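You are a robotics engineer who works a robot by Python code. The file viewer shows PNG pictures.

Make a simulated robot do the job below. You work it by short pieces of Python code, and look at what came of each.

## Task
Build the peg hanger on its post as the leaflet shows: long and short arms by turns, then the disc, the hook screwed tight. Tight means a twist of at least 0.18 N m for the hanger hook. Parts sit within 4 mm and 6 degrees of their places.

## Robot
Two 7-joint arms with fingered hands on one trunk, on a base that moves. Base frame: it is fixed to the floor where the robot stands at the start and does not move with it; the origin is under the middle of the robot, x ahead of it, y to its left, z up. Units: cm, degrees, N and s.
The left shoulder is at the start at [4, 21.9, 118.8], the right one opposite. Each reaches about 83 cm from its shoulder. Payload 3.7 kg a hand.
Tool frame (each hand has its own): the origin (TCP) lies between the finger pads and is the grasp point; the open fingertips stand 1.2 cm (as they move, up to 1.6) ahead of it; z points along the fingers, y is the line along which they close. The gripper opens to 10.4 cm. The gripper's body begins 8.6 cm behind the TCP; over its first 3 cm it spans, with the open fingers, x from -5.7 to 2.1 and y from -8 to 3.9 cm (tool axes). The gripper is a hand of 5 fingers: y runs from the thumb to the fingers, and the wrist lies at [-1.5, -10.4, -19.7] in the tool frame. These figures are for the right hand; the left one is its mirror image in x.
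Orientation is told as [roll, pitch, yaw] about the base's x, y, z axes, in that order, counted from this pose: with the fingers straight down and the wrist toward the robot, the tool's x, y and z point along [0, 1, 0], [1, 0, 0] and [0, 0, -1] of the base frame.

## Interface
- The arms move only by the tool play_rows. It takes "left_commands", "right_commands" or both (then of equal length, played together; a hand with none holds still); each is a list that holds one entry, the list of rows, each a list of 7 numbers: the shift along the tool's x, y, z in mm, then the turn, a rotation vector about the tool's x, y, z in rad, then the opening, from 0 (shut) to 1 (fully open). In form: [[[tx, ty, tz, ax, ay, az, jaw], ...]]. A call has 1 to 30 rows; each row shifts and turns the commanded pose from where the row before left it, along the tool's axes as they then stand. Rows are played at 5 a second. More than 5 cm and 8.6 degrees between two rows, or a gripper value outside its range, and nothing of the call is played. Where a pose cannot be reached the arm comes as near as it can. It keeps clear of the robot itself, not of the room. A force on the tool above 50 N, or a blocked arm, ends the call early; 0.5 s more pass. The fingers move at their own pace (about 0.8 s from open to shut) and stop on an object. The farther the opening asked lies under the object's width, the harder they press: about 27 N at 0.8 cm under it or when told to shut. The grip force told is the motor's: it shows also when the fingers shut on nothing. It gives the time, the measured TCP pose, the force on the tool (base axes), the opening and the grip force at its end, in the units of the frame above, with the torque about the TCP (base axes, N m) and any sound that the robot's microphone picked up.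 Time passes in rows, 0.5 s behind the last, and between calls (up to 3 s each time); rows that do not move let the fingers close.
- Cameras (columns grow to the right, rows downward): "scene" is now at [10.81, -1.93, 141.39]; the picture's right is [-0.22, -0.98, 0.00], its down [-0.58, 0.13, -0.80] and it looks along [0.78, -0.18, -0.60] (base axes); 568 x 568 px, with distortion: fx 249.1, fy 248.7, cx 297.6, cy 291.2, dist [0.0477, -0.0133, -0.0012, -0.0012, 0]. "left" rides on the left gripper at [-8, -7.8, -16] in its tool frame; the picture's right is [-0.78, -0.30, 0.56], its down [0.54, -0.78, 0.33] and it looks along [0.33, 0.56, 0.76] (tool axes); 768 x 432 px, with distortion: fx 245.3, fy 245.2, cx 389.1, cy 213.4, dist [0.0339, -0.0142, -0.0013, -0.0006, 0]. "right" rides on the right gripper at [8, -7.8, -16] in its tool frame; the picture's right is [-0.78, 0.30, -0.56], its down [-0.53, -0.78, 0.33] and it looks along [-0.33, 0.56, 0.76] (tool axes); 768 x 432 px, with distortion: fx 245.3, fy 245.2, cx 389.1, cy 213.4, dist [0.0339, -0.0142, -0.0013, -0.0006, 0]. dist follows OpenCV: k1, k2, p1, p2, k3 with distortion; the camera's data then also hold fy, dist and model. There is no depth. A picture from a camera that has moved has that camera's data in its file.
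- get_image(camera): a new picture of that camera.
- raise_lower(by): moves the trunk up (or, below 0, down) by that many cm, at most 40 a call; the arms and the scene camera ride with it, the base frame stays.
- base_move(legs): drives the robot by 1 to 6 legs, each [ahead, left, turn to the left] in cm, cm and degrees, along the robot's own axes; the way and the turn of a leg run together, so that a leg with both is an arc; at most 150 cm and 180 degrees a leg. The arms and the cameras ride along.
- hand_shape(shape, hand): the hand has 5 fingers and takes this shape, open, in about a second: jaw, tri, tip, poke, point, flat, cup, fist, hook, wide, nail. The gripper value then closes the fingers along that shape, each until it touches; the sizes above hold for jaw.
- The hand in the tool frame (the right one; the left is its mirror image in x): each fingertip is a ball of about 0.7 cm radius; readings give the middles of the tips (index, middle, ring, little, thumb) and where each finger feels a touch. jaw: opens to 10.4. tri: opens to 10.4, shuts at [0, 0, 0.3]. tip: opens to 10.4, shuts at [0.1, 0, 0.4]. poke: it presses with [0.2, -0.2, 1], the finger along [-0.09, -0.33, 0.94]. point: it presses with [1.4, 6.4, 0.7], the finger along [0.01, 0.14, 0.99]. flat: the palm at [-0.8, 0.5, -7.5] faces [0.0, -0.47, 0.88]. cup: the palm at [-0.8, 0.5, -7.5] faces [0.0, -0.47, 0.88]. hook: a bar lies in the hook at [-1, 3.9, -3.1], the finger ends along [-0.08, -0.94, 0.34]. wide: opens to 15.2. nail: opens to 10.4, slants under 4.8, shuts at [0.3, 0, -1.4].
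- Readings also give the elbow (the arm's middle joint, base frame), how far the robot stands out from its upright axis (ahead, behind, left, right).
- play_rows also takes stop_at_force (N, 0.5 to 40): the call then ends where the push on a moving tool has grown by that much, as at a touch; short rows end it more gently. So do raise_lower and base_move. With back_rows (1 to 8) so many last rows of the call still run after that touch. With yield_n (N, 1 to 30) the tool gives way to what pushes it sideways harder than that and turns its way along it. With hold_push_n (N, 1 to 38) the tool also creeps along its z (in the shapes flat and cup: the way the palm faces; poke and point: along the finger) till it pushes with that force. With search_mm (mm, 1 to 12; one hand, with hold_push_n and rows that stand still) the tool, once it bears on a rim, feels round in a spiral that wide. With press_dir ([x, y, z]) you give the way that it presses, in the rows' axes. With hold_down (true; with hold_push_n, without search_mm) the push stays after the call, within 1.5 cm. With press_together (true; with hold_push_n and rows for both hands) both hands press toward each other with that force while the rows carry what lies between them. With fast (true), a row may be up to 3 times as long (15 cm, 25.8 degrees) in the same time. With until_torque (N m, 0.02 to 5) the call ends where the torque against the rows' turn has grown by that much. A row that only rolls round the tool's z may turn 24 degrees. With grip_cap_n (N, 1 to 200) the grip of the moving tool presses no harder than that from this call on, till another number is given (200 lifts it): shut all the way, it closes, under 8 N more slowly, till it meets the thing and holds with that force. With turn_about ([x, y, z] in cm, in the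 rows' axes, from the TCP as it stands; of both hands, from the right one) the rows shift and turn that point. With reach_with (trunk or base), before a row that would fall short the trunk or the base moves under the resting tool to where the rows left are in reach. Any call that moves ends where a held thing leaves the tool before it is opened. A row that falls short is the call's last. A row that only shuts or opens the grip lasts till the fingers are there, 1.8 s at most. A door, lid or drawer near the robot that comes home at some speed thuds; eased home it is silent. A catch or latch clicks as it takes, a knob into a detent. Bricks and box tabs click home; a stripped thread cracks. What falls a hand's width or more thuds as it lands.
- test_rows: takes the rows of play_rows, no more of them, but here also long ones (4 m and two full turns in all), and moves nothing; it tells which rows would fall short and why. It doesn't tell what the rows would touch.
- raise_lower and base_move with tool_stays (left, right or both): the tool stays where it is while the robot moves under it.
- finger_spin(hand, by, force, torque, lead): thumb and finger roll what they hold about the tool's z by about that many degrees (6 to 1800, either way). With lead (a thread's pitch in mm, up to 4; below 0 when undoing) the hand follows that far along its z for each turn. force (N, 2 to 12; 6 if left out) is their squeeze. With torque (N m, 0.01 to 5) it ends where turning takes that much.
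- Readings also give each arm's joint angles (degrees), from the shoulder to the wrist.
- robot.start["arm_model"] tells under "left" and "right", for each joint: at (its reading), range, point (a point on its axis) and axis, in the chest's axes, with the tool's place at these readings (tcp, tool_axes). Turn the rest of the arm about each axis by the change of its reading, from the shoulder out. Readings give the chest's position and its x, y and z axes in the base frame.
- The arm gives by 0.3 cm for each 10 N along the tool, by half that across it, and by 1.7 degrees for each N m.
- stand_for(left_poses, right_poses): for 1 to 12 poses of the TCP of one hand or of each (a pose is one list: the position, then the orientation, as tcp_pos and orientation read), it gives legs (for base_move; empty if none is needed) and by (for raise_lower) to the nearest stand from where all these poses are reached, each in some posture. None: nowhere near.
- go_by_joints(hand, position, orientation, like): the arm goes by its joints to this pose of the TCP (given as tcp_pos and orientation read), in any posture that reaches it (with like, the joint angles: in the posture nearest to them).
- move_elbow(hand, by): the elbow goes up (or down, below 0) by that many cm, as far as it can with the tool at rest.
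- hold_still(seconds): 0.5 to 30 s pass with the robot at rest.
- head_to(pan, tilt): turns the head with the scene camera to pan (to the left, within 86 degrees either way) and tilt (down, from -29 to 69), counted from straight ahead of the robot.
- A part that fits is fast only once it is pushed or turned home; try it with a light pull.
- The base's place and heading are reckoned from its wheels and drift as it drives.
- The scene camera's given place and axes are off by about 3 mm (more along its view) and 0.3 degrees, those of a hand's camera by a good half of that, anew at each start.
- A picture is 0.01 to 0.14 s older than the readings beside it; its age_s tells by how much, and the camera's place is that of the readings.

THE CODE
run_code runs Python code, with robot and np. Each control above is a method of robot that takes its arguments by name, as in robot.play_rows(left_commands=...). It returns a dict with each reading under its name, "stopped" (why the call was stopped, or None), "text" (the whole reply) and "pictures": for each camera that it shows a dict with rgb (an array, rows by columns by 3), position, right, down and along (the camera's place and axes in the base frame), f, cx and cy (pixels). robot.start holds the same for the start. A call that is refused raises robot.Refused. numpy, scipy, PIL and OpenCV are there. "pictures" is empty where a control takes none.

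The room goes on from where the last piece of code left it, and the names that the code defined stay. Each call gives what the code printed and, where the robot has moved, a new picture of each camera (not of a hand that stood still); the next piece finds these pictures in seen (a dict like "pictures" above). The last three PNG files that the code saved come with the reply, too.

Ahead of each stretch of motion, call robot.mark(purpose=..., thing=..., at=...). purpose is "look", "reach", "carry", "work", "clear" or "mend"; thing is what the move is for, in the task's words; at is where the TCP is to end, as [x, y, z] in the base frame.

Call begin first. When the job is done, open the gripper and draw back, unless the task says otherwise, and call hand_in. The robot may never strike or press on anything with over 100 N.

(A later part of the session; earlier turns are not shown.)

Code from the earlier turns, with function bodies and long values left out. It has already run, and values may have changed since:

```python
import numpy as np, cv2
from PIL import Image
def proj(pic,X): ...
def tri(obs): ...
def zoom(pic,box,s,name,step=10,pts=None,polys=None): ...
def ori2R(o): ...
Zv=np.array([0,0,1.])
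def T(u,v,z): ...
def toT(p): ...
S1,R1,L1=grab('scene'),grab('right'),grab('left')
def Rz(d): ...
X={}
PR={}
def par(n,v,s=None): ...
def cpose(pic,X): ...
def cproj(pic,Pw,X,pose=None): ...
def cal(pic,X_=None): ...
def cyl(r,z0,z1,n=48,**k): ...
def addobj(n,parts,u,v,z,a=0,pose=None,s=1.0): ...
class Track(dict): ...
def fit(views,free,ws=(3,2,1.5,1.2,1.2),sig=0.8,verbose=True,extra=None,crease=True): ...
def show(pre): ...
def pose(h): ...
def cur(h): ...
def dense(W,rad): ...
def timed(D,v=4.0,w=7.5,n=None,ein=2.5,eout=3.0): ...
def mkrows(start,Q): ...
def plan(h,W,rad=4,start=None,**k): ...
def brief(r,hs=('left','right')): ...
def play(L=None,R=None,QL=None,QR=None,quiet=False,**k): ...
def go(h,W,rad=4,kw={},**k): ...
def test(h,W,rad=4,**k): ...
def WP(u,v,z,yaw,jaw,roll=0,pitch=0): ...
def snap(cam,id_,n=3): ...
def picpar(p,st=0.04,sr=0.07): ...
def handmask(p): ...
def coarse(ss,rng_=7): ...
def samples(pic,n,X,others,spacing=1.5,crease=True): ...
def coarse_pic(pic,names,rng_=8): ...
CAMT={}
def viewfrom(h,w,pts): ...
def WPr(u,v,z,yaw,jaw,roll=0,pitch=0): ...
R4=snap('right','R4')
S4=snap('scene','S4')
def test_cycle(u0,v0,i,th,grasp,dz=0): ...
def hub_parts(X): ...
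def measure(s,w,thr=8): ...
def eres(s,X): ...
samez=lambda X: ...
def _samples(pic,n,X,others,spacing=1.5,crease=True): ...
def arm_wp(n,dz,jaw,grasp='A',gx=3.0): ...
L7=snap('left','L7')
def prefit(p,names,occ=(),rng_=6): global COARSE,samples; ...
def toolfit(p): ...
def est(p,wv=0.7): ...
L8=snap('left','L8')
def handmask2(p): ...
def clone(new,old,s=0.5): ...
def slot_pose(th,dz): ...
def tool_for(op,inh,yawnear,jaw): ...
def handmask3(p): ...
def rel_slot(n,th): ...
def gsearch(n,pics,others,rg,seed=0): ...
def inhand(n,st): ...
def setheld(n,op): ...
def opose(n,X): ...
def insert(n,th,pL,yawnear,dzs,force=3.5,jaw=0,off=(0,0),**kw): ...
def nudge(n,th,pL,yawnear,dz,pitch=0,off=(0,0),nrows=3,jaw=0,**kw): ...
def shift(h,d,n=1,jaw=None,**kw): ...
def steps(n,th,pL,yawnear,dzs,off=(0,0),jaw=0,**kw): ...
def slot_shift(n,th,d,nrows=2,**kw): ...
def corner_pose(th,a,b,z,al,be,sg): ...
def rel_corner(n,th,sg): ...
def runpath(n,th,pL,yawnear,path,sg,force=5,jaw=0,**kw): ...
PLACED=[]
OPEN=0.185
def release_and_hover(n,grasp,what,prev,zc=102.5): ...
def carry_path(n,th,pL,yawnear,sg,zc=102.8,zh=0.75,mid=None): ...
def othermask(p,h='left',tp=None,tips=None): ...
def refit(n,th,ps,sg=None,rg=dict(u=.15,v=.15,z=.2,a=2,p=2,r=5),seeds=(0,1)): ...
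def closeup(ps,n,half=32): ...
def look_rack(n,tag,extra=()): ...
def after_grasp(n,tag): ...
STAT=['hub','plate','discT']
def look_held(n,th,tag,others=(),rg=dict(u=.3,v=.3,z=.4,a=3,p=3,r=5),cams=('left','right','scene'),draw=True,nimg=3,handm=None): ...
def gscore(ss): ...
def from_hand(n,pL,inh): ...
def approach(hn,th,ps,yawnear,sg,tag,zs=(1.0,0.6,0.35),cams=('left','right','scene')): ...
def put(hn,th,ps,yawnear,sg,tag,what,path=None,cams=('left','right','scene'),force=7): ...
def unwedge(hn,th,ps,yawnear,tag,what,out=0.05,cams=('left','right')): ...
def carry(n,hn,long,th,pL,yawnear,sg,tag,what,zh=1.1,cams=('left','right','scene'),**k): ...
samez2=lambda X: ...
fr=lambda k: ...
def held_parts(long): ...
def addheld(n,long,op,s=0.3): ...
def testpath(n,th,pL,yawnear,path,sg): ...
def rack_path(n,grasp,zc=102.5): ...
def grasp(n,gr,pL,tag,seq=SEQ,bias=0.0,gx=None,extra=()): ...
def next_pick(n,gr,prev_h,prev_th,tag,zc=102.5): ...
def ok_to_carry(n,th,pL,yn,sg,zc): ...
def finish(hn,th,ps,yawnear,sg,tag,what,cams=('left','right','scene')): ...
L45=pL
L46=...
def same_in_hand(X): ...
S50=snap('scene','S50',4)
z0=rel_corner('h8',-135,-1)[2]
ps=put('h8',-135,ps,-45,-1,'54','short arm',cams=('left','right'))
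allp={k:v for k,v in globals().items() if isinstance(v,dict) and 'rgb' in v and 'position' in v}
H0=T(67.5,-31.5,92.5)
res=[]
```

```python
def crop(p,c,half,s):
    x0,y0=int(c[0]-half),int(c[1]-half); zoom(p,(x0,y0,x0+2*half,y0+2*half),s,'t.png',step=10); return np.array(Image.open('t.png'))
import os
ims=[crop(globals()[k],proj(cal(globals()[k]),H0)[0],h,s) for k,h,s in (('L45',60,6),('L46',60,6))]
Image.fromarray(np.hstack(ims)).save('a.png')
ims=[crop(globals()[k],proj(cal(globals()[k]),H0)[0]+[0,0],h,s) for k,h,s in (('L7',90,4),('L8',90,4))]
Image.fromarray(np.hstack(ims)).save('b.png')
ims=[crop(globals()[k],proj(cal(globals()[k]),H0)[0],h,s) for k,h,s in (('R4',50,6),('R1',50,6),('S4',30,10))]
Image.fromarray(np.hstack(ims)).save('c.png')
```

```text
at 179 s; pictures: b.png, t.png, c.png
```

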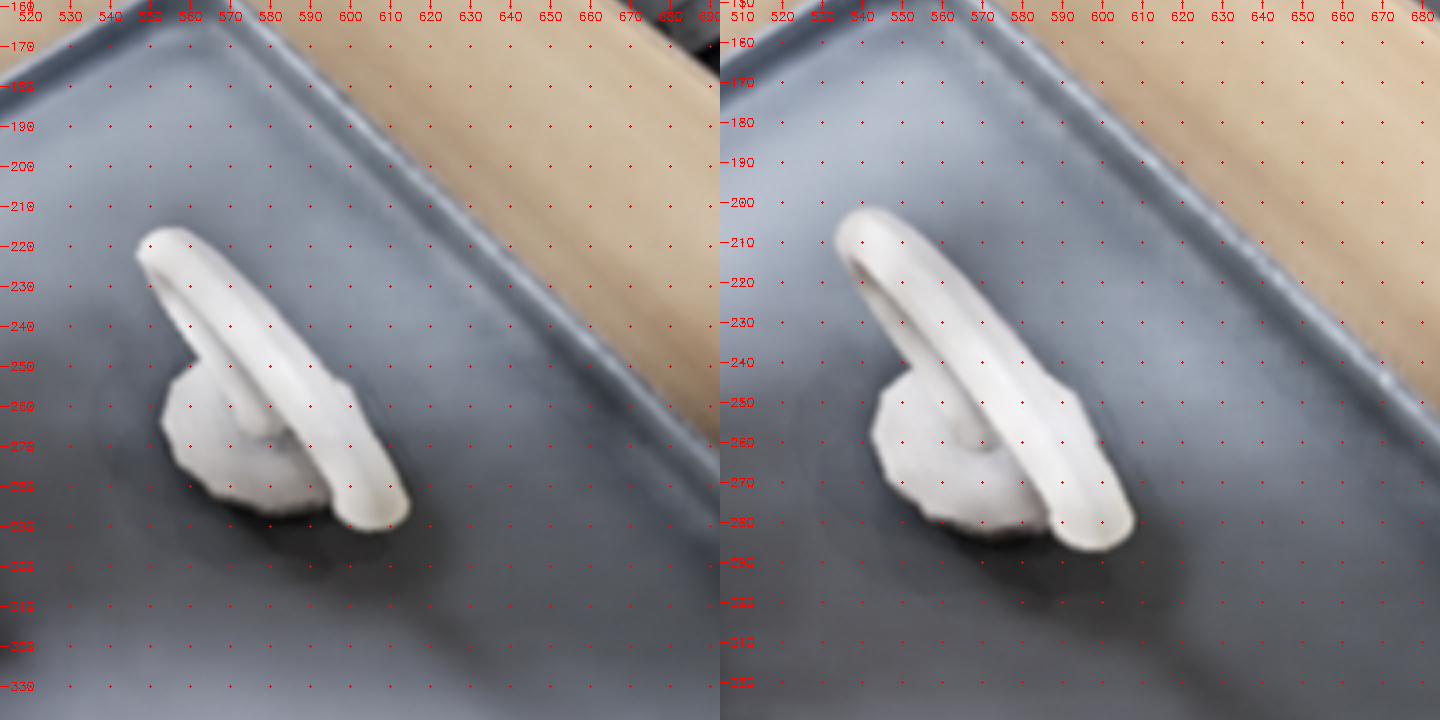

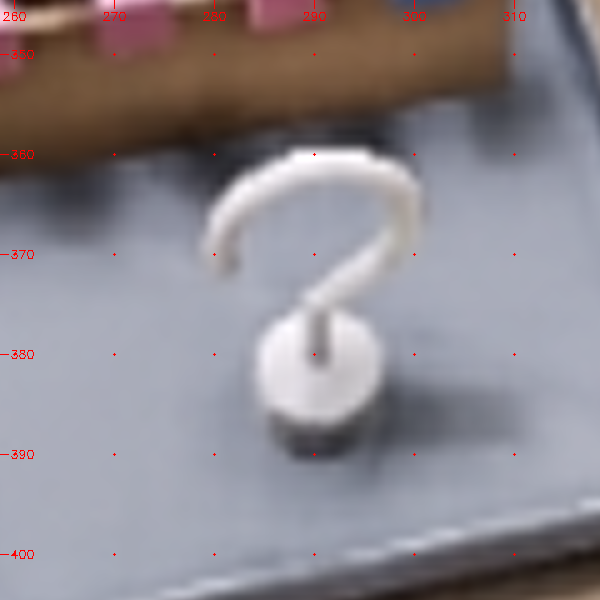

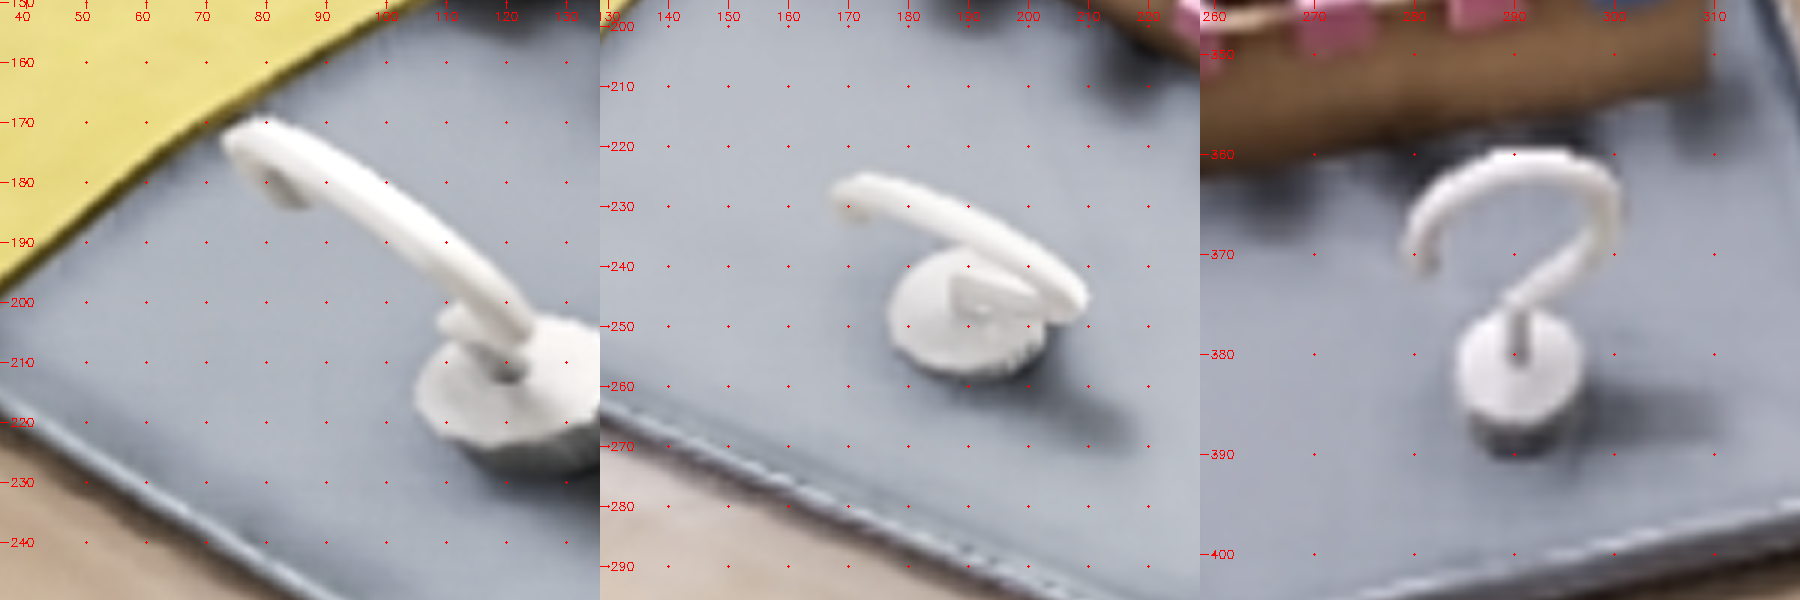

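View a.png

```text
The path a.png is not an absolute path, it should start with `/`. Maybe you meant /a.png?
```

```python
def crop(p,c,half,s):
    x0,y0=int(c[0]-half),int(c[1]-half); buf='/tmp/t_.bmp'; zoom(p,(x0,y0,x0+2*half,y0+2*half),s,buf,step=10); return np.array(Image.open(buf))
ims=[crop(globals()[k],proj(cal(globals()[k]),H0)[0],h,s) for k,h,s in (('L45',60,7),('L46',60,7))]
Image.fromarray(np.hstack(ims)).save('a.png')
Image.fromarray(crop(S50,proj(cal(S50),H0)[0],35,12)).save('b.png')
print(os.getcwd())
```

```text
/workdir/runs/start0
at 179 s; pictures: a.png, b.png
```

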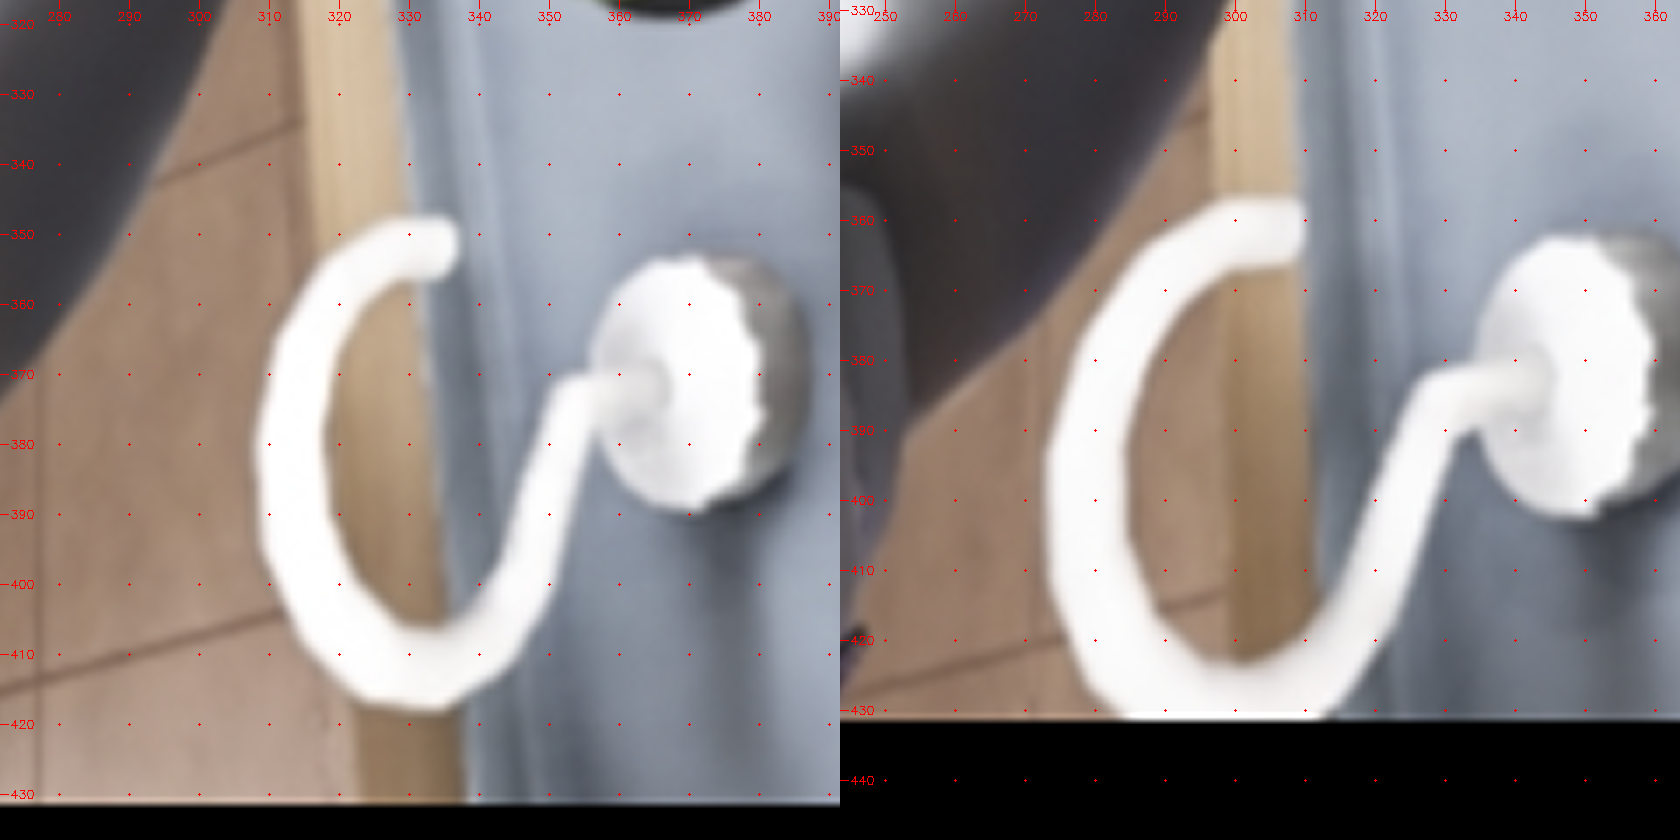

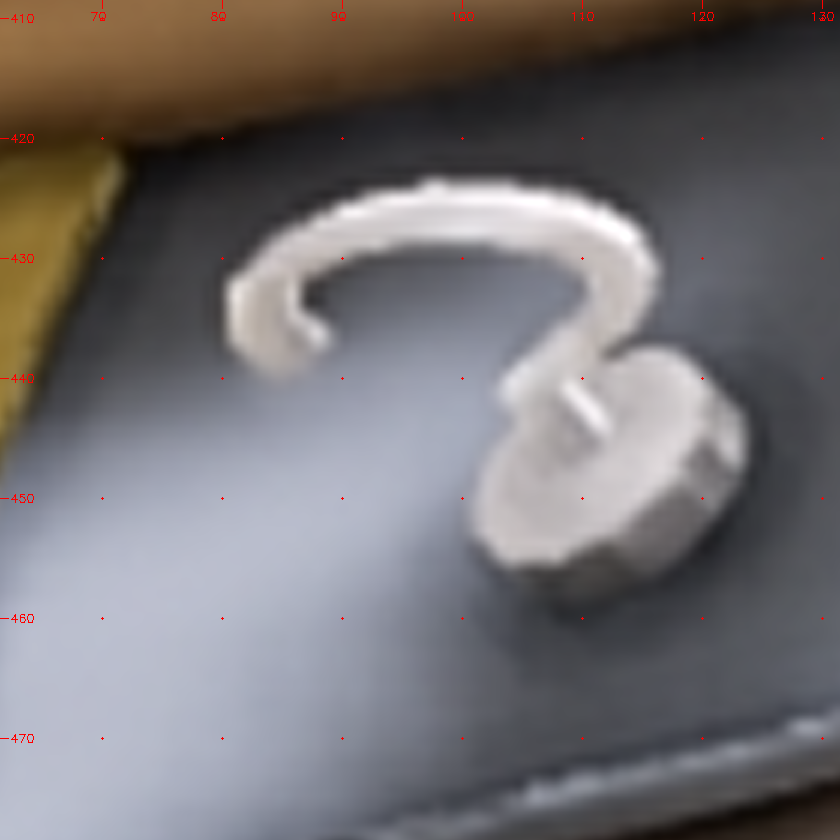

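```python
from scipy.optimize import least_squares
from scipy.ndimage import map_coordinates, gaussian_filter
Pn,e=tri([(cal(L45),(367,371.5)),(cal(L46),(346,382.5)),(cal(S50),(112,446.7)),(cal(R1),(190,247)),(cal(S4),(290.5,381))]); print('nut top',toT(Pn).round(2),e)
Pt,e=tri([(cal(L45),(333,352)),(cal(L46),(306,361.5)),(cal(S50),(85,436.5)),(cal(S4),(281,370))]); print('tip',toT(Pt).round(2),e)
Pk,e=tri([(cal(L45),(354,374)),(cal(L46),(330,385.5)),(cal(S50),(106,440.5)),(cal(S4),(290.3,374.7))]); print('knee',toT(Pk).round(2),e)
d=toT(Pt)-toT(Pn); a=np.degrees(np.arctan2(d[1],d[0])); print('plane dir',a)
# rectified side view on the ring's plane
def rect(p,O,ex,ez,xr,zr,s=60):
    xs=np.arange(xr[0],xr[1],1/s); zs=np.arange(zr[1],zr[0],-1/s); G=O+xs[None,:,None]*ex+zs[:,None,None]*ez
    q=cproj(p,G.reshape(-1,3),X).reshape(len(zs),len(xs),2).astype(np.float32)
    im=np.ascontiguousarray(cv2.remap(p['rgb'],q[...,0],q[...,1],cv2.INTER_CUBIC))
    for x in range(int(np.ceil(xr[0])),int(xr[1])+1):
        for z in range(int(np.ceil(zr[0])),int(zr[1])+1): cv2.circle(im,(int((x-xr[0])*s),int((zr[1]-z)*s)),2 if x else 3,(255,0,0),-1)
    for z in range(int(np.ceil(zr[0])),int(zr[1])+1): cv2.putText(im,str(z),(0,int((zr[1]-z)*s)+4),0,0.45,(255,0,0),1)
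    return im
ex=Rz(a+17.4)[:,0]; O=np.r_[Pn[:2],0]
Image.fromarray(np.hstack([rect(p,O,ex,Zv,(-4.2,4.2),(84.5,99)) for p in (L45,L46,S4)])).save('a.png')
```

```text
nut top [ 68.61 -31.84  88.66] [array([0.9, 0.3]), array([-0., -0.]), array([-0.8, -0.2]), array([-0.2,  0.6]), array([0.2, 0.1])]
tip [ 68.83 -29.67  93.39] [array([ 0.1, -0.1]), array([-0.9, -0.3]), array([0.9, 0.2]), array([-0.3, -0.3])]
knee [ 68.76 -31.79  90.88] [array([0.5, 0.4]), array([-0.5,  0.4]), array([-0.1, -0.2]), array([-0.2,  0.2])]
plane dir 84.21852435279501
at 179 s; pictures: a.png
```

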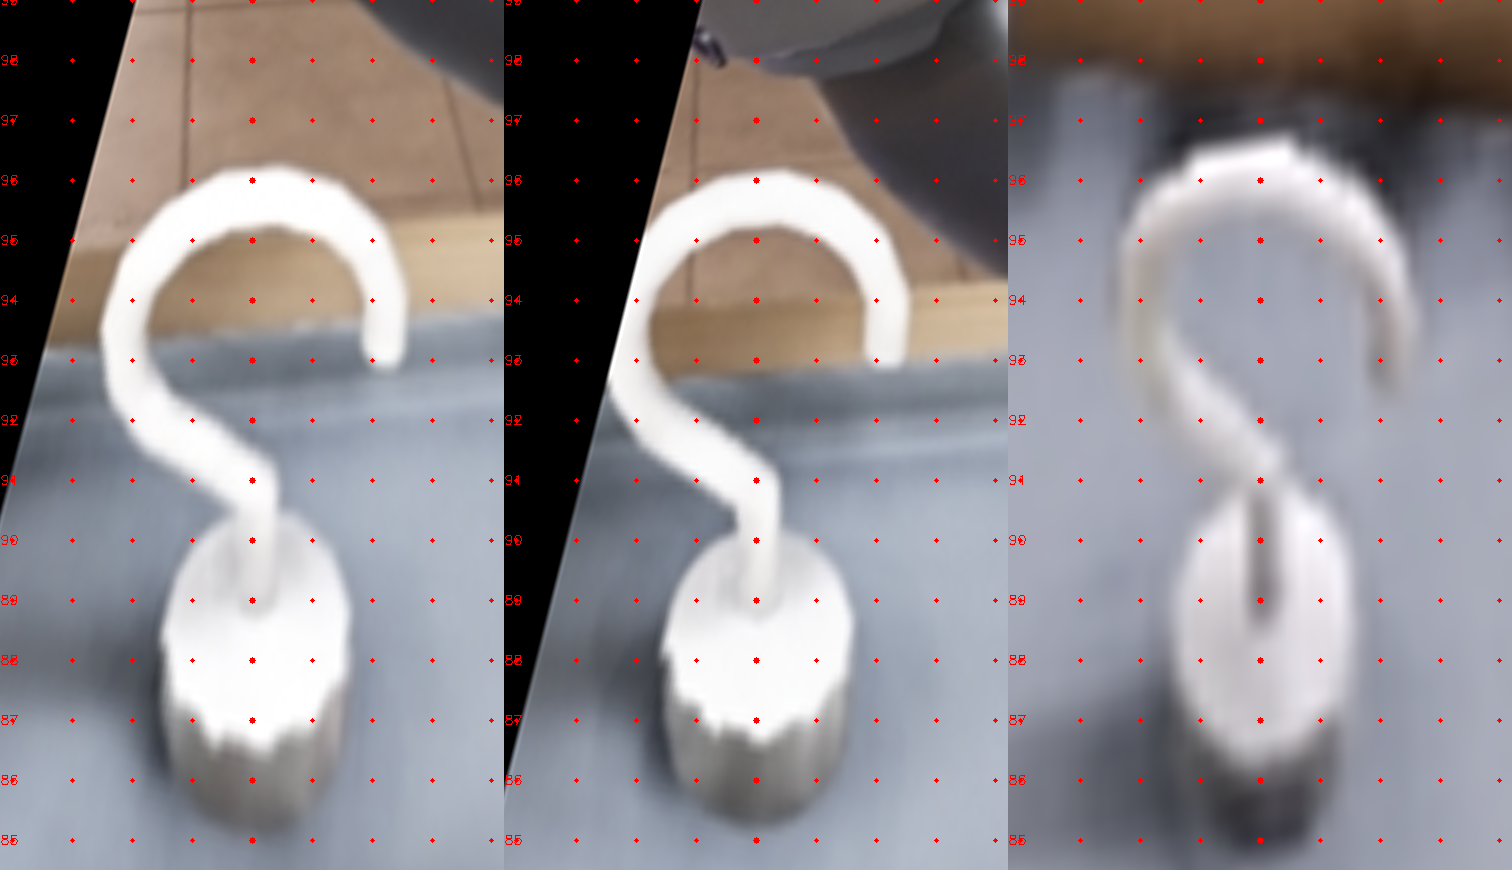

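```python
for k,v,s in (('kR',1.55,.2),('kH',1.85,.3),('kr',0.35,.1),('kz1',4.05,.4),('kzc',6.75,.4),('kRr',2.15,.2),('ka0',225,15),('ka1',-8,15),('kx0',0,0.1)): par(k,v,s)
def hook_parts(X): return [cyl(X['kR'],0,X['kH'])]
addobj('hook',hook_parts,68.63,-31.83,86.82,84.2,s=0.5); par('hook.p',0,0.3); par('hook.r',0,0.3)
def hook_line(X):
    an=np.radians(np.linspace(X['ka0'],X['ka1'],40)); ring=np.stack([X['kx0']+X['kRr']*np.cos(an),0*an,X['kzc']+X['kRr']*np.sin(an)],-1)
    rt=np.stack([np.sin(an),0*an,-np.cos(an)],-1)
    k=np.array([0,0,X['kz1']]); f=np.linspace(0.15,0.9,9)[:,None]; seg=k+(ring[0]-k)*f; d=(ring[0]-k)/np.linalg.norm(ring[0]-k)
    zs=np.linspace(X['kH']+0.3,X['kz1']-0.3,8); stem=np.stack([0*zs,0*zs,zs],-1)
    return np.vstack([stem,seg,ring]),np.vstack([np.tile([0,0,1.],(8,1)),np.tile(d,(9,1)),rt])
def tube_q(p,n,X):
    t,R=opose(n,X); C,Tn=hook_line(X); C=C@R.T+t; Tn=Tn@R.T; cp=cpose(p,X); V=C-cp[0]; V/=np.linalg.norm(V,axis=1)[:,None]
    N=np.cross(Tn,V); sn=np.linalg.norm(N,axis=1); N/=sn[:,None]
    q=cproj(p,np.vstack([C+N*X['kr'],C-N*X['kr']]),X,cp); return q,C,Tn,np.r_[sn,sn],cp
def tube_meas(p,n,w,thr=10,selfocc=True):
    q,C,Tn,sn,cp=tube_q(p,n,X); qc=cproj(p,C,X,cp); qt=cproj(p,C+Tn*0.05,X,cp)-qc; qt/=np.linalg.norm(qt,axis=1)[:,None]
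    qc2=np.vstack([qc,qc]); qt=np.vstack([qt,qt]); nr=np.stack([-qt[:,1],qt[:,0]],-1); nr*=np.sign(((q-qc2)*nr).sum(1))[:,None]
    rp=np.linalg.norm(q-qc2,axis=1); H,W_=p['rgb'].shape[:2]; ok=(sn>0.45)&(q[:,0]>4)&(q[:,1]>4)&(q[:,0]<W_-5)&(q[:,1]<H-5)
    out=q+nr*1.5
    D=np.linalg.norm(out[:,None]-qc[None],axis=2)-rp[None,:len(qc)]; ok&=D.min(1)>0.7
    t,R=opose(n,X); an=np.linspace(0,2*np.pi,24); nut=np.vstack([np.stack([X['kR']*np.cos(an),X['kR']*np.sin(an),0*an+z],-1) for z in (0,X['kH'])])@R.T+t
    hull=cv2.convexHull(cproj(p,nut,X,cp).astype(np.float32)); ok&=np.array([cv2.pointPolygonTest(hull,(float(a),float(b)),True)<-1 for a,b in out])
    if 'mask' in p and p.get('usemask',True):
        qi=np.clip(q.round().astype(int),0,[W_-1,H-1]); ok&=~p['mask'][qi[:,1],qi[:,0]]
    ts=np.arange(-w-1,w+1.01,0.25); G=q[:,None]+nr[:,None]*ts[None,:,None]; f=p['rgb'].astype(np.float32)
    pr=np.stack([map_coordinates(f[...,c],[G[...,1],G[...,0]],order=1,mode='nearest') for c in range(3)],-1)
    g=np.linalg.norm(pr[:,4:]-pr[:,:-4],axis=2)/1.73; tt=ts[2:-2]; j=(g*np.exp(-0.5*(tt/(1.5*w))**2)).argmax(1); ok&=(j>0)&(j<len(tt)-1)&(g[np.arange(len(j)),j]>thr)
    off=np.zeros(len(j))
    for i in np.where(ok)[0]:
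        a,b=max(j[i]-3,0),min(j[i]+4,len(tt)); ww=np.clip(g[i,a:b]-0.6*g[i,j[i]],0,None); off[i]=(tt[a:b]*ww).sum()/ww.sum()
    return dict(ok=ok,m=q+nr*off[:,None],nr=nr,off=off)
def hookfit(views,n,free,ws=(3,2,1.5,1.2),others=(),occ=(),verbose=True,nut=True):
    for w in ws:
        ex=[]; M=[]
        for p in views:
            m=tube_meas(p,n,w); ok=m['ok']; M.append(m)
            if ok.sum()<6: continue
            o=m['off'][ok]; wt=1/np.sqrt(1+((o-np.median(o))/(0.5*w))**2)/0.6
            ex.append(lambda X,p=p,m=m,ok=ok,wt=wt:((tube_q(p,n,X)[0]-m['m'])*m['nr']).sum(1)[ok]*wt)
        fit([(p,([n] if nut else [])+list(others),occ) for p in views],free,ws=(w,),extra=ex,verbose=False,crease=True)
    if verbose:
        for p in views:
            m=tube_meas(p,n,ws[-1]); print(p['id'],int(m['ok'].sum()),'%.2f'%(np.median(np.abs(m['off'][m['ok']])) if m['ok'].any() else 9),end=' | ')
        print()
def hookov(p,n,names=(),size=600,pad=10,occ=(),box_=None):
    q=tube_q(p,n,X)[0]; Q=[q]+[samples(p,m,X,[n]+list(names)+list(occ),spacing=0.8)['q'] for m in [n]+list(names)]; Q=np.vstack([a for a in Q if len(a)])
    t,R=opose(n,X); Qb=np.vstack([q,cproj(p,t+np.array([[a,b,0] for a in(-1.7,1.7) for b in (-1.7,1.7)]),X)])
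    c=(Qb.min(0)+Qb.max(0))/2; hh=int((Qb.max(0)-Qb.min(0)).max()/2+pad); x0,y0=int(c[0]-hh),int(c[1]-hh)
    if box_: x0,y0,hh=box_
    s=size/(2*hh); M=np.array([[s,0,-(x0-0.5)*s-0.5],[0,s,-(y0-0.5)*s-0.5]],float); im=np.ascontiguousarray(cv2.warpAffine(p['rgb'],M,(size,size),flags=cv2.INTER_CUBIC))
    for u,v in Q: cv2.circle(im,(int(round((u-x0+0.5)*s-0.5)),int(round((v-y0+0.5)*s-0.5))),1,(255,0,0),-1)
    return im
if 'S50.tx' not in X: picpar(S50,0.1,0.12)
print(prefit(S50,STAT,PLACED,4))
HV=[L45,L46,L7,L8,S50,R4,R1,S4]
for p in HV: print(p['id'],'mask' in p,end='; ')
hookfit(HV,'hook',lambda k:k in('hook.u','hook.v','hook.z','hook.a','kR','kH','kr','kz1','kzc','kRr','ka0','kx0'))
show('hook'); print({k:round(float(X[k]),2) for k in X if k[0]=='k'})
ims=[hookov(p,'hook',size=450) for p in HV]; Image.fromarray(np.vstack([np.hstack(ims[:4]),np.hstack(ims[4:])])).save('a.png')
```

```text
[0. 0.]
L45 True; L46 True; L7 True; L8 True; S50 False; R4 False; R1 False; S4 False; L45 98 0.34 | L46 90 0.38 | L7 13 0.36 | L8 20 1.11 | S50 79 0.52 | R4 18 0.84 | R1 24 0.86 | S4 82 0.44 | 
hook.u=68.75(0.00) hook.v=-31.81(0.01) hook.z=87.20(0.03) hook.a=87.01(0.23) hook.p=0.00(0.00) hook.r=0.00(0.00)
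{'ks': 1.01, 'kR': 1.49, 'kH': 1.55, 'kr': 0.35, 'kz1': 3.81, 'kzc': 6.46, 'kRr': 2.16, 'ka0': 225.33, 'ka1': -8.0, 'kx0': 0.03}
at 179 s; pictures: a.png
```

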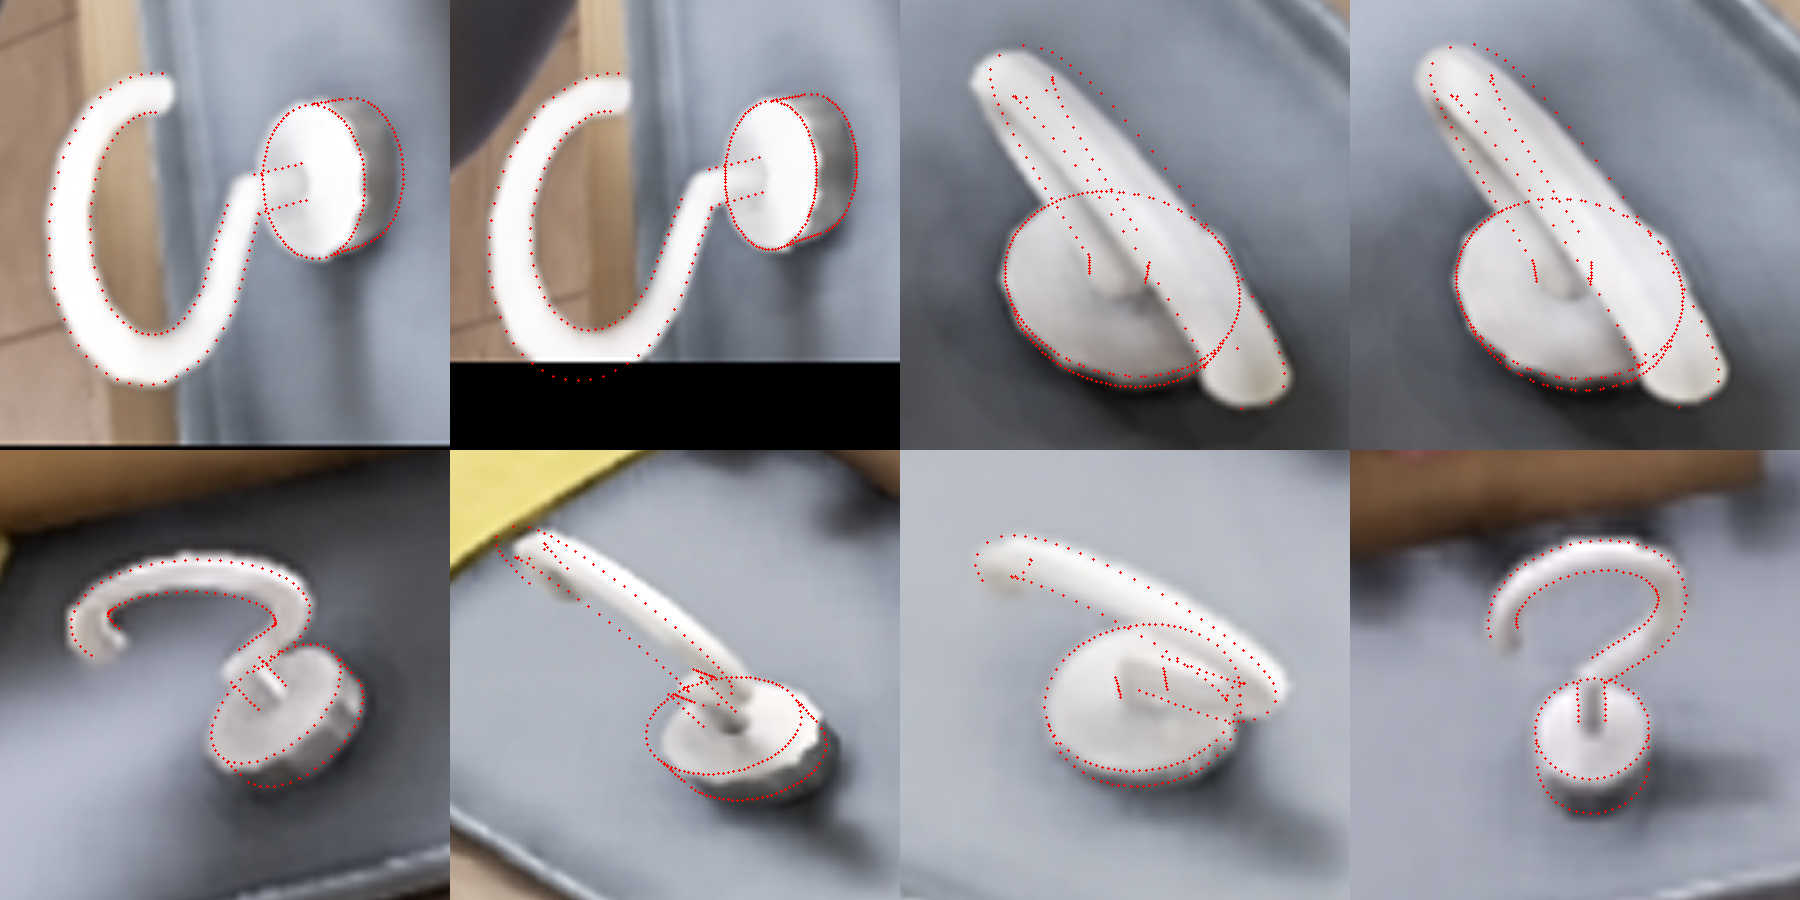

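```python
X['hook.a']=83; X['hook.u']=68.75; PR['hook.a']=(83,5)
for p in (R4,R1,S4):
    if p['id']+'.tx' not in X: picpar(p)
    for k in 'xyz': PR[f"{p['id']}.t{k}"]=(X[f"{p['id']}.t{k}"],0.3)
sv={k:X[k] for k in X if k.split('.')[0] in('R4','R1','S4','L7','L8','L45','L46','S50')}
for p in (L7,L8,L45,L46,S50):
    for k in 'xyz': PR[f"{p['id']}.t{k}"]=(X[f"{p['id']}.t{k}"],0.05)
fr=lambda k:k in('hook.u','hook.v','hook.z','hook.a','kR','kH','kr','kz1','kzc','kRr','ka0','kx0') or (k.split('.')[0] in [p['id'] for p in HV] and k.split('.')[1][0]=='t')
hookfit(HV,'hook',fr,ws=(4,3,3,2,1.5,1.2))
show('hook'); print({k:round(float(X[k]),2) for k in X if k[0]=='k'}); print({k:round(X[k]-sv[k],2) for k in sv if abs(X[k]-sv[k])>0.04})
ims=[hookov(p,'hook',size=450) for p in HV]; Image.fromarray(np.vstack([np.hstack(ims[:4]),np.hstack(ims[4:])])).save('a.png')
```

```text
L45 97 0.17 | L46 90 0.14 | L7 26 0.13 | L8 25 0.21 | S50 85 0.28 | R4 28 0.20 | R1 25 0.09 | S4 81 0.37 | 
hook.u=68.79(0.03) hook.v=-31.81(0.02) hook.z=87.19(0.06) hook.a=89.94(0.18) hook.p=0.00(0.00) hook.r=0.00(0.00)
{'ks': 1.01, 'kR': 1.47, 'kH': 1.57, 'kr': 0.35, 'kz1': 3.77, 'kzc': 6.48, 'kRr': 2.15, 'ka0': 245.7, 'ka1': -8.0, 'kx0': 0.01}
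{'R1.tx': np.float64(-0.05), 'R1.ty': np.float64(0.05), 'R1.tz': np.float64(-0.11), 'R4.tx': np.float64(-0.26), 'R4.ty': np.float64(0.22), 'R4.tz': np.float64(0.1), 'S4.tz': np.float64(-0.11), 'L7.tx': np.float64(-0.04), 'L45.tx': np.float64(0.04)}
at 179 s; pictures: a.png
```

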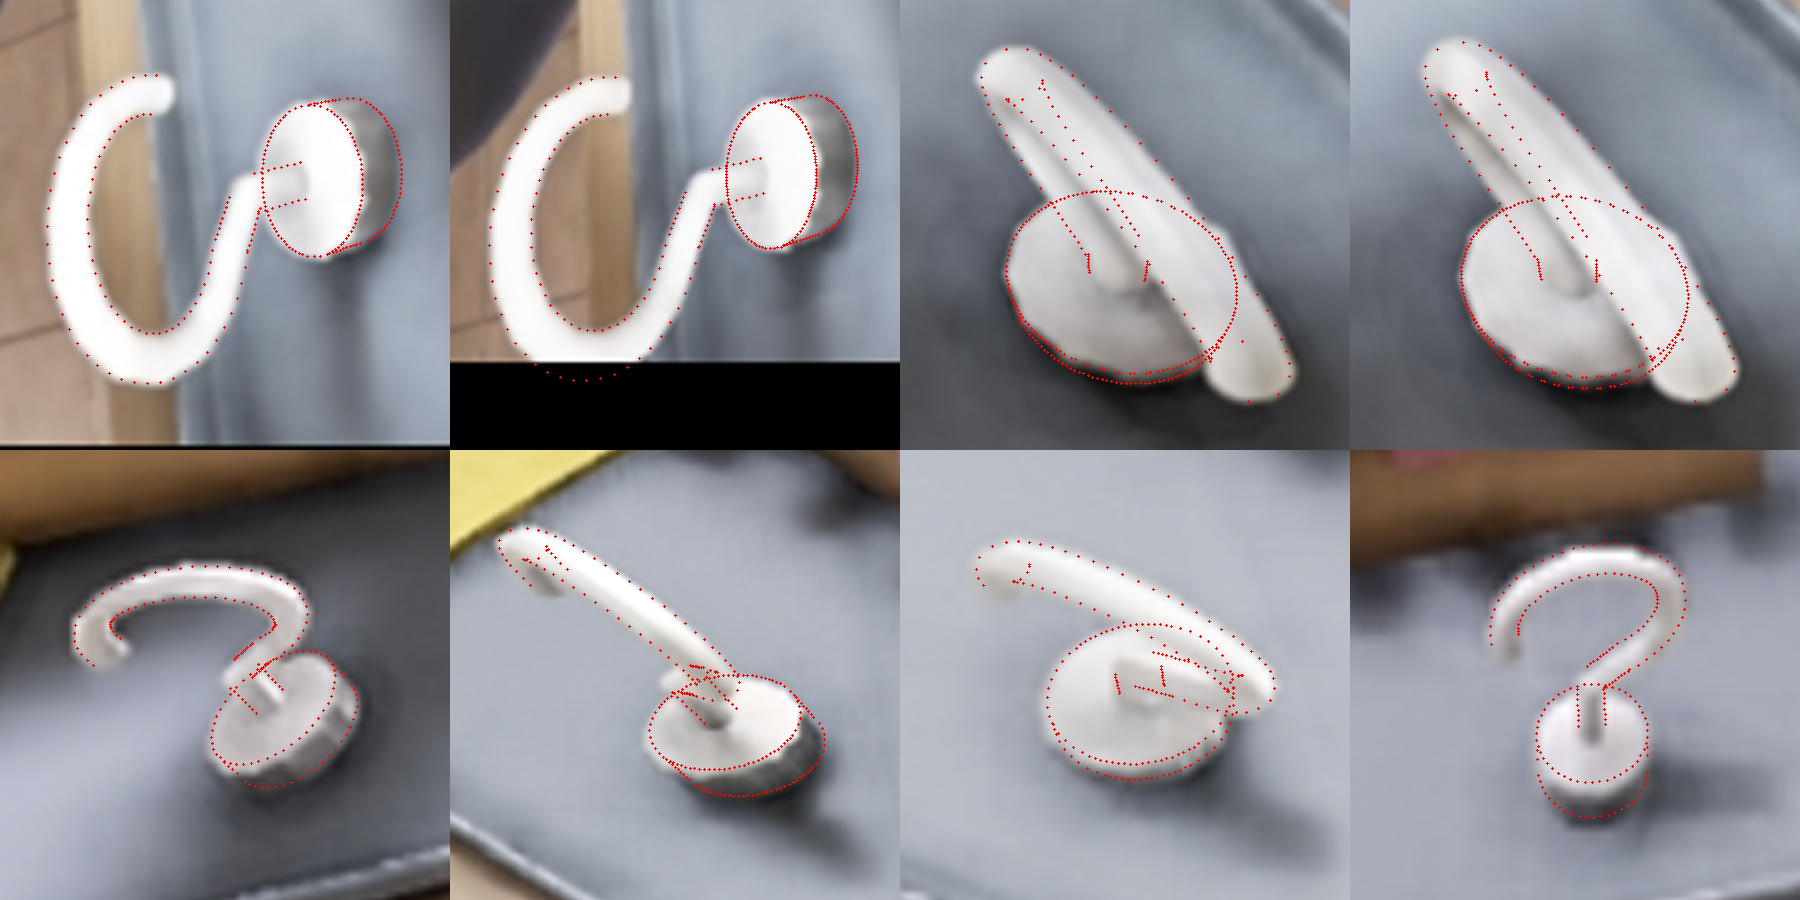

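```python
PLACED.append('h8'); setheld('h8',slot_pose(-135,-1.74)); X['h8.p']=2
def campix(h,w,P):
    R=ori2R(w[3:6]); c=w[:3]+R@CAMT[h][0]; Xc=(P-c)@(R@CAMT[h][1]); return (245.3*Xc[:2]/Xc[2]+[389,213]).round(0),round(np.linalg.norm(Xc),1)
hubP=T(78.04,-63.24,98)
for y in (0,-15,-25,-40):
    w=WP(68.8,-31.8,101,y,0.2); print(y,campix('left',w,hubP),campix('left',w,T(68.8,-31.8,95.8)))
D0=np.array([X['discT.u'],X['discT.v']]); YD=-41; exD=np.array([-np.sin(np.radians(YD)),np.cos(np.radians(YD))])
def dwp(off,z,jaw): p=D0-exD*off; return WP(p[0],p[1],z,YD,jaw)
stL=cur('left'); stL[6]=OPEN; w0=stL.copy(); w0[2]=102.5; w0[3:5]*=0.5
WL=[w0,WP(68.8,-31.8,102.5,-25,0.22),WP(68.8,-31.8,101,-25,0.22)]
test('left',WL,[3,1.5],start=stL)
WR=[dwp(4.5,100,0.37),dwp(2.5,91.5,0.37)]
test('right',WR+[dwp(1.5,88.2,0.37),dwp(0,88,0.37),dwp(0,87.4,0.37)],[5,0.5,0.3,0.1])
for y in (-41,-20,0,20):
    test('right',WR+[dwp(0,87.5,0.3),dwp(3,92,0),dwp(3,103,0),WP(78.04,-63.24,103,y,0),WP(78.04,-63.24,97.7,y,0)],[5,0.5,0.3,2,3,1])
```

```text
0 (array([751., -84.]), np.float64(34.7)) (array([424., 269.]), np.float64(24.0))
-15 (array([602., -56.]), np.float64(37.1)) (array([424., 269.]), np.float64(24.0))
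-25 (array([532., -34.]), np.float64(38.8)) (array([424., 269.]), np.float64(24.0))
-40 (array([454.,   1.]), np.float64(41.2)) (array([424., 269.]), np.float64(24.0))
14 rows: every row is in reach
13 rows: every row is in reach
23 rows: right hand would fall short: row 20, 21, 22, 23 (row 20: the arm would meet the other arm; short by 2.0 cm and 0.0 degrees; the last pose is in reach with the trunk moved by -10.0 cm; with reach_with the robot looks for a place from which the rows are in reach)
23 rows: right hand would fall short: row 21, 22, 23 (row 21: the arm would meet the other arm; short by 2.4 cm and 1.0 degrees; the last pose is in reach with the trunk moved by -5.0 cm; with reach_with the robot looks for a place from which the rows are in reach)
23 rows: right hand would fall short: row 22, 23 (row 22: the arm would meet the other arm; short by 1.1 cm and 0.0 degrees; the last pose is in reach with the trunk moved by -5.0 cm; with reach_with the robot looks for a place from which the rows are in reach)
26 rows: every row is in reach
at 179 s; pictures: scene
```

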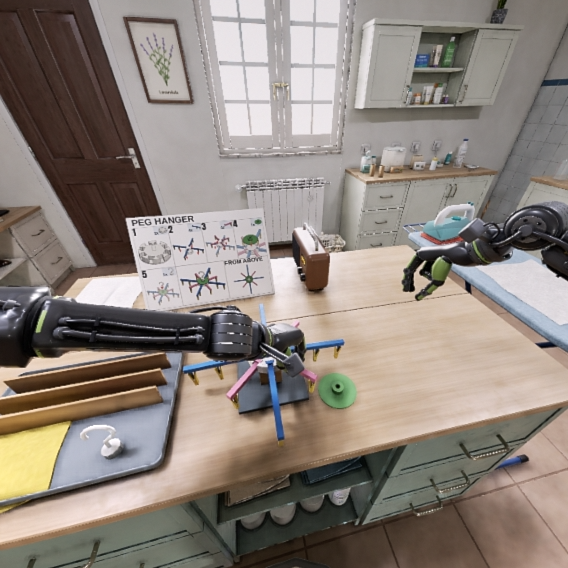

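```python
for c in ((70,-41,105,-45),(70,-41,107,-45),(70,-42,106,-35),(70,-40,106,-55)):
    w=WP(*c,0.2); print(c,campix('left',w,T(78.04,-63.24,100)),campix('left',w,T(81,-67,101)),campix('left',w,T(68.8,-31.8,95.8)))
WL=[w0,WP(70,-41,106,-45,0.22)]
rowsL,QL=plan('left',WL,4,start=stL,v=4); 
WR=[dwp(5,100,0.37),dwp(2.5,92,0.37)]
stR=cur('right'); rowsR,QR=plan('right',WR,5,start=stR,v=3.5)
print(len(QL),len(QR))
dl=6; n=max(len(QL),len(QR)+dl)
QL2=np.vstack([QL]+[QL[-1:]]*(n-len(QL))); QR2=np.vstack([np.tile(stR,(dl,1)),QR]+[QR[-1:]]*(n-dl-len(QR)))
def keypts(h,q):
    sx=1 if h=='left' else -1; R=ori2R(q[3:6]); return np.array([q[:3]+R@v for v in ([0,0,0],[0,4,-5],[0,-4,-5],[3*sx,0,-9],[-8*sx,-7.8,-16],[1.5*sx,-10.4,-19.7])])
for a,b in zip(QL2,QR2): print(toT(a[:3]).round(1),toT(b[:3]).round(1),round(b[5]-17.4),np.linalg.norm(keypts('left',a)[:,None]-keypts('right',b)[None],axis=2).min().round(1))
print(robot.test_rows(left_commands=[mkrows(stL,QL2)],right_commands=[mkrows(stR,QR2)])['text'][:400])
```

```text
(70, -41, 105, -45) (array([425.,  82.]), np.float64(36.0)) (array([412.,  57.]), np.float64(39.5)) (array([423., 370.]), np.float64(28.7))
(70, -41, 107, -45) (array([432.,  93.]), np.float64(37.2)) (array([419.,  69.]), np.float64(40.5)) (array([432., 367.]), np.float64(30.4))
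(70, -42, 106, -35) (array([456.,  83.]), np.float64(34.8)) (array([446.,  52.]), np.float64(38.1)) (array([410., 369.]), np.float64(30.5))
(70, -40, 106, -55) (array([403.,  97.]), np.float64(38.4)) (array([388.,  77.]), np.float64(41.9)) (array([444., 363.]), np.float64(28.7))
12 12
[ 73.1 -68.   96.1] [ 77.3 -96.8 107.8] 7 27.2
[ 73.1 -68.   98.2] [ 77.3 -96.8 107.8] 7 26.7
[ 73.  -67.1 101.6] [ 77.3 -96.8 107.8] 7 27.2
[ 72.6 -63.9 103. ] [ 77.3 -96.8 107.8] 7 30.3
[ 72.2 -60.4 103.5] [ 77.3 -96.8 107.8] 7 33.8
[ 71.8 -56.8 103.9] [ 77.3 -96.8 107.8] 7 37.3
[ 71.4 -53.3 104.4] [ 77.1 -96.3 107.6] 5 40.4
[ 71.  -49.8 104.9] [ 76.3 -95.1 106.9] 1 41.6
[ 70.6 -46.3 105.3] [ 74.9 -93.1 105.9] -5 41.0
[ 70.3 -43.3 105.7] [ 73.6 -91.1 104.8] -12 40.1
[ 70.1 -41.6 105.9] [ 72.2 -89.  103.7] -18 38.2
[ 70. -41. 106.] [ 70.9 -87.  102.6] -25 35.4
[ 70. -41. 106.] [ 69.5 -84.9 101.5] -32 32.2
[ 70. -41. 106.] [ 68.5 -82.8  99.4] -38 29.0
[ 70. -41. 106.] [ 68.4 -81.3  96.6] -41 26.9
[ 70. -41. 106.] [ 68.8 -80.6  94.1] -41 26.1
[ 70. -41. 106.] [ 69.1 -80.3  92.5] -41 25.8
[ 70. -41. 106.] [ 69.2 -80.1  92. ] -41 25.7
every row is in reach
left fingertips at the last pose, as now bent (base frame): [[79.5, -19.4, 105.5], [80.2, -18.0, 105.6], [79.7, -15.8, 112.4], [80.2, -14.7, 112.9], [77.9, -17.8, 105.6]]
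right fingertips at the last pose, as now bent (base frame): [[91.6, -55.6, 91.6], [91.0, -57.3, 91.6], [88.3, -57.9, 97.5], [87.8, -58.9, 98.2], [88.5, -55.2, 91.7]]
at 179 s; pictures: scene
```

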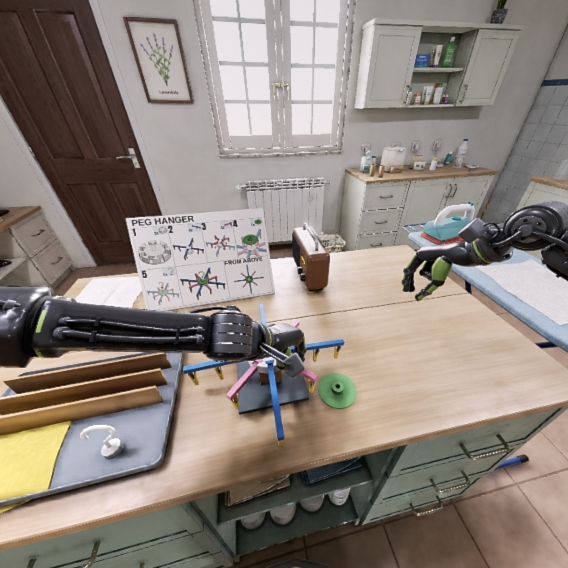

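```python
WL=[w0,WP(70,-41,106,-40,0.22)]
rowsL,QL=plan('left',WL,4,start=stL,v=4)
robot.mark(purpose='clear',thing='short arm',at=WL[-1][:3].round(1).tolist())
r=play(L=[[0,0,0,0,0,0,OPEN]],quiet=True); print('opened',r['left_grip_width'],r.get('left_touch'),r['left_contact_force'])
r=play(L=rowsL,QL=QL)
R55=snap('right','R55',4); L55=snap('left','L55',4); S55=snap('scene','S55',4)
zoom(R55,(0,70,260,330),4,'a.png',step=0); zoom(L55,(340,20,560,200),5,'b.png',step=0)
```

```text
opened 1.95 None [-0.1, -0.7, -0.1]
t 183.1 stopped: None
left T [ 69.91 -40.93 105.74] ori [0.4, -0.2, -22.9] F [-1.2, -0.2, 0.7] M [-0.01, 0.0, 0.01] w 2.13 g 0.1 q [126.8, 64.6, -118.4, 127.4, 90.5, -50.5, 24.1]
  > left joints allow a turn about the tool's z of: [190.0, -160.0]
at 183 s; pictures: scene, left, a.png, b.png
```

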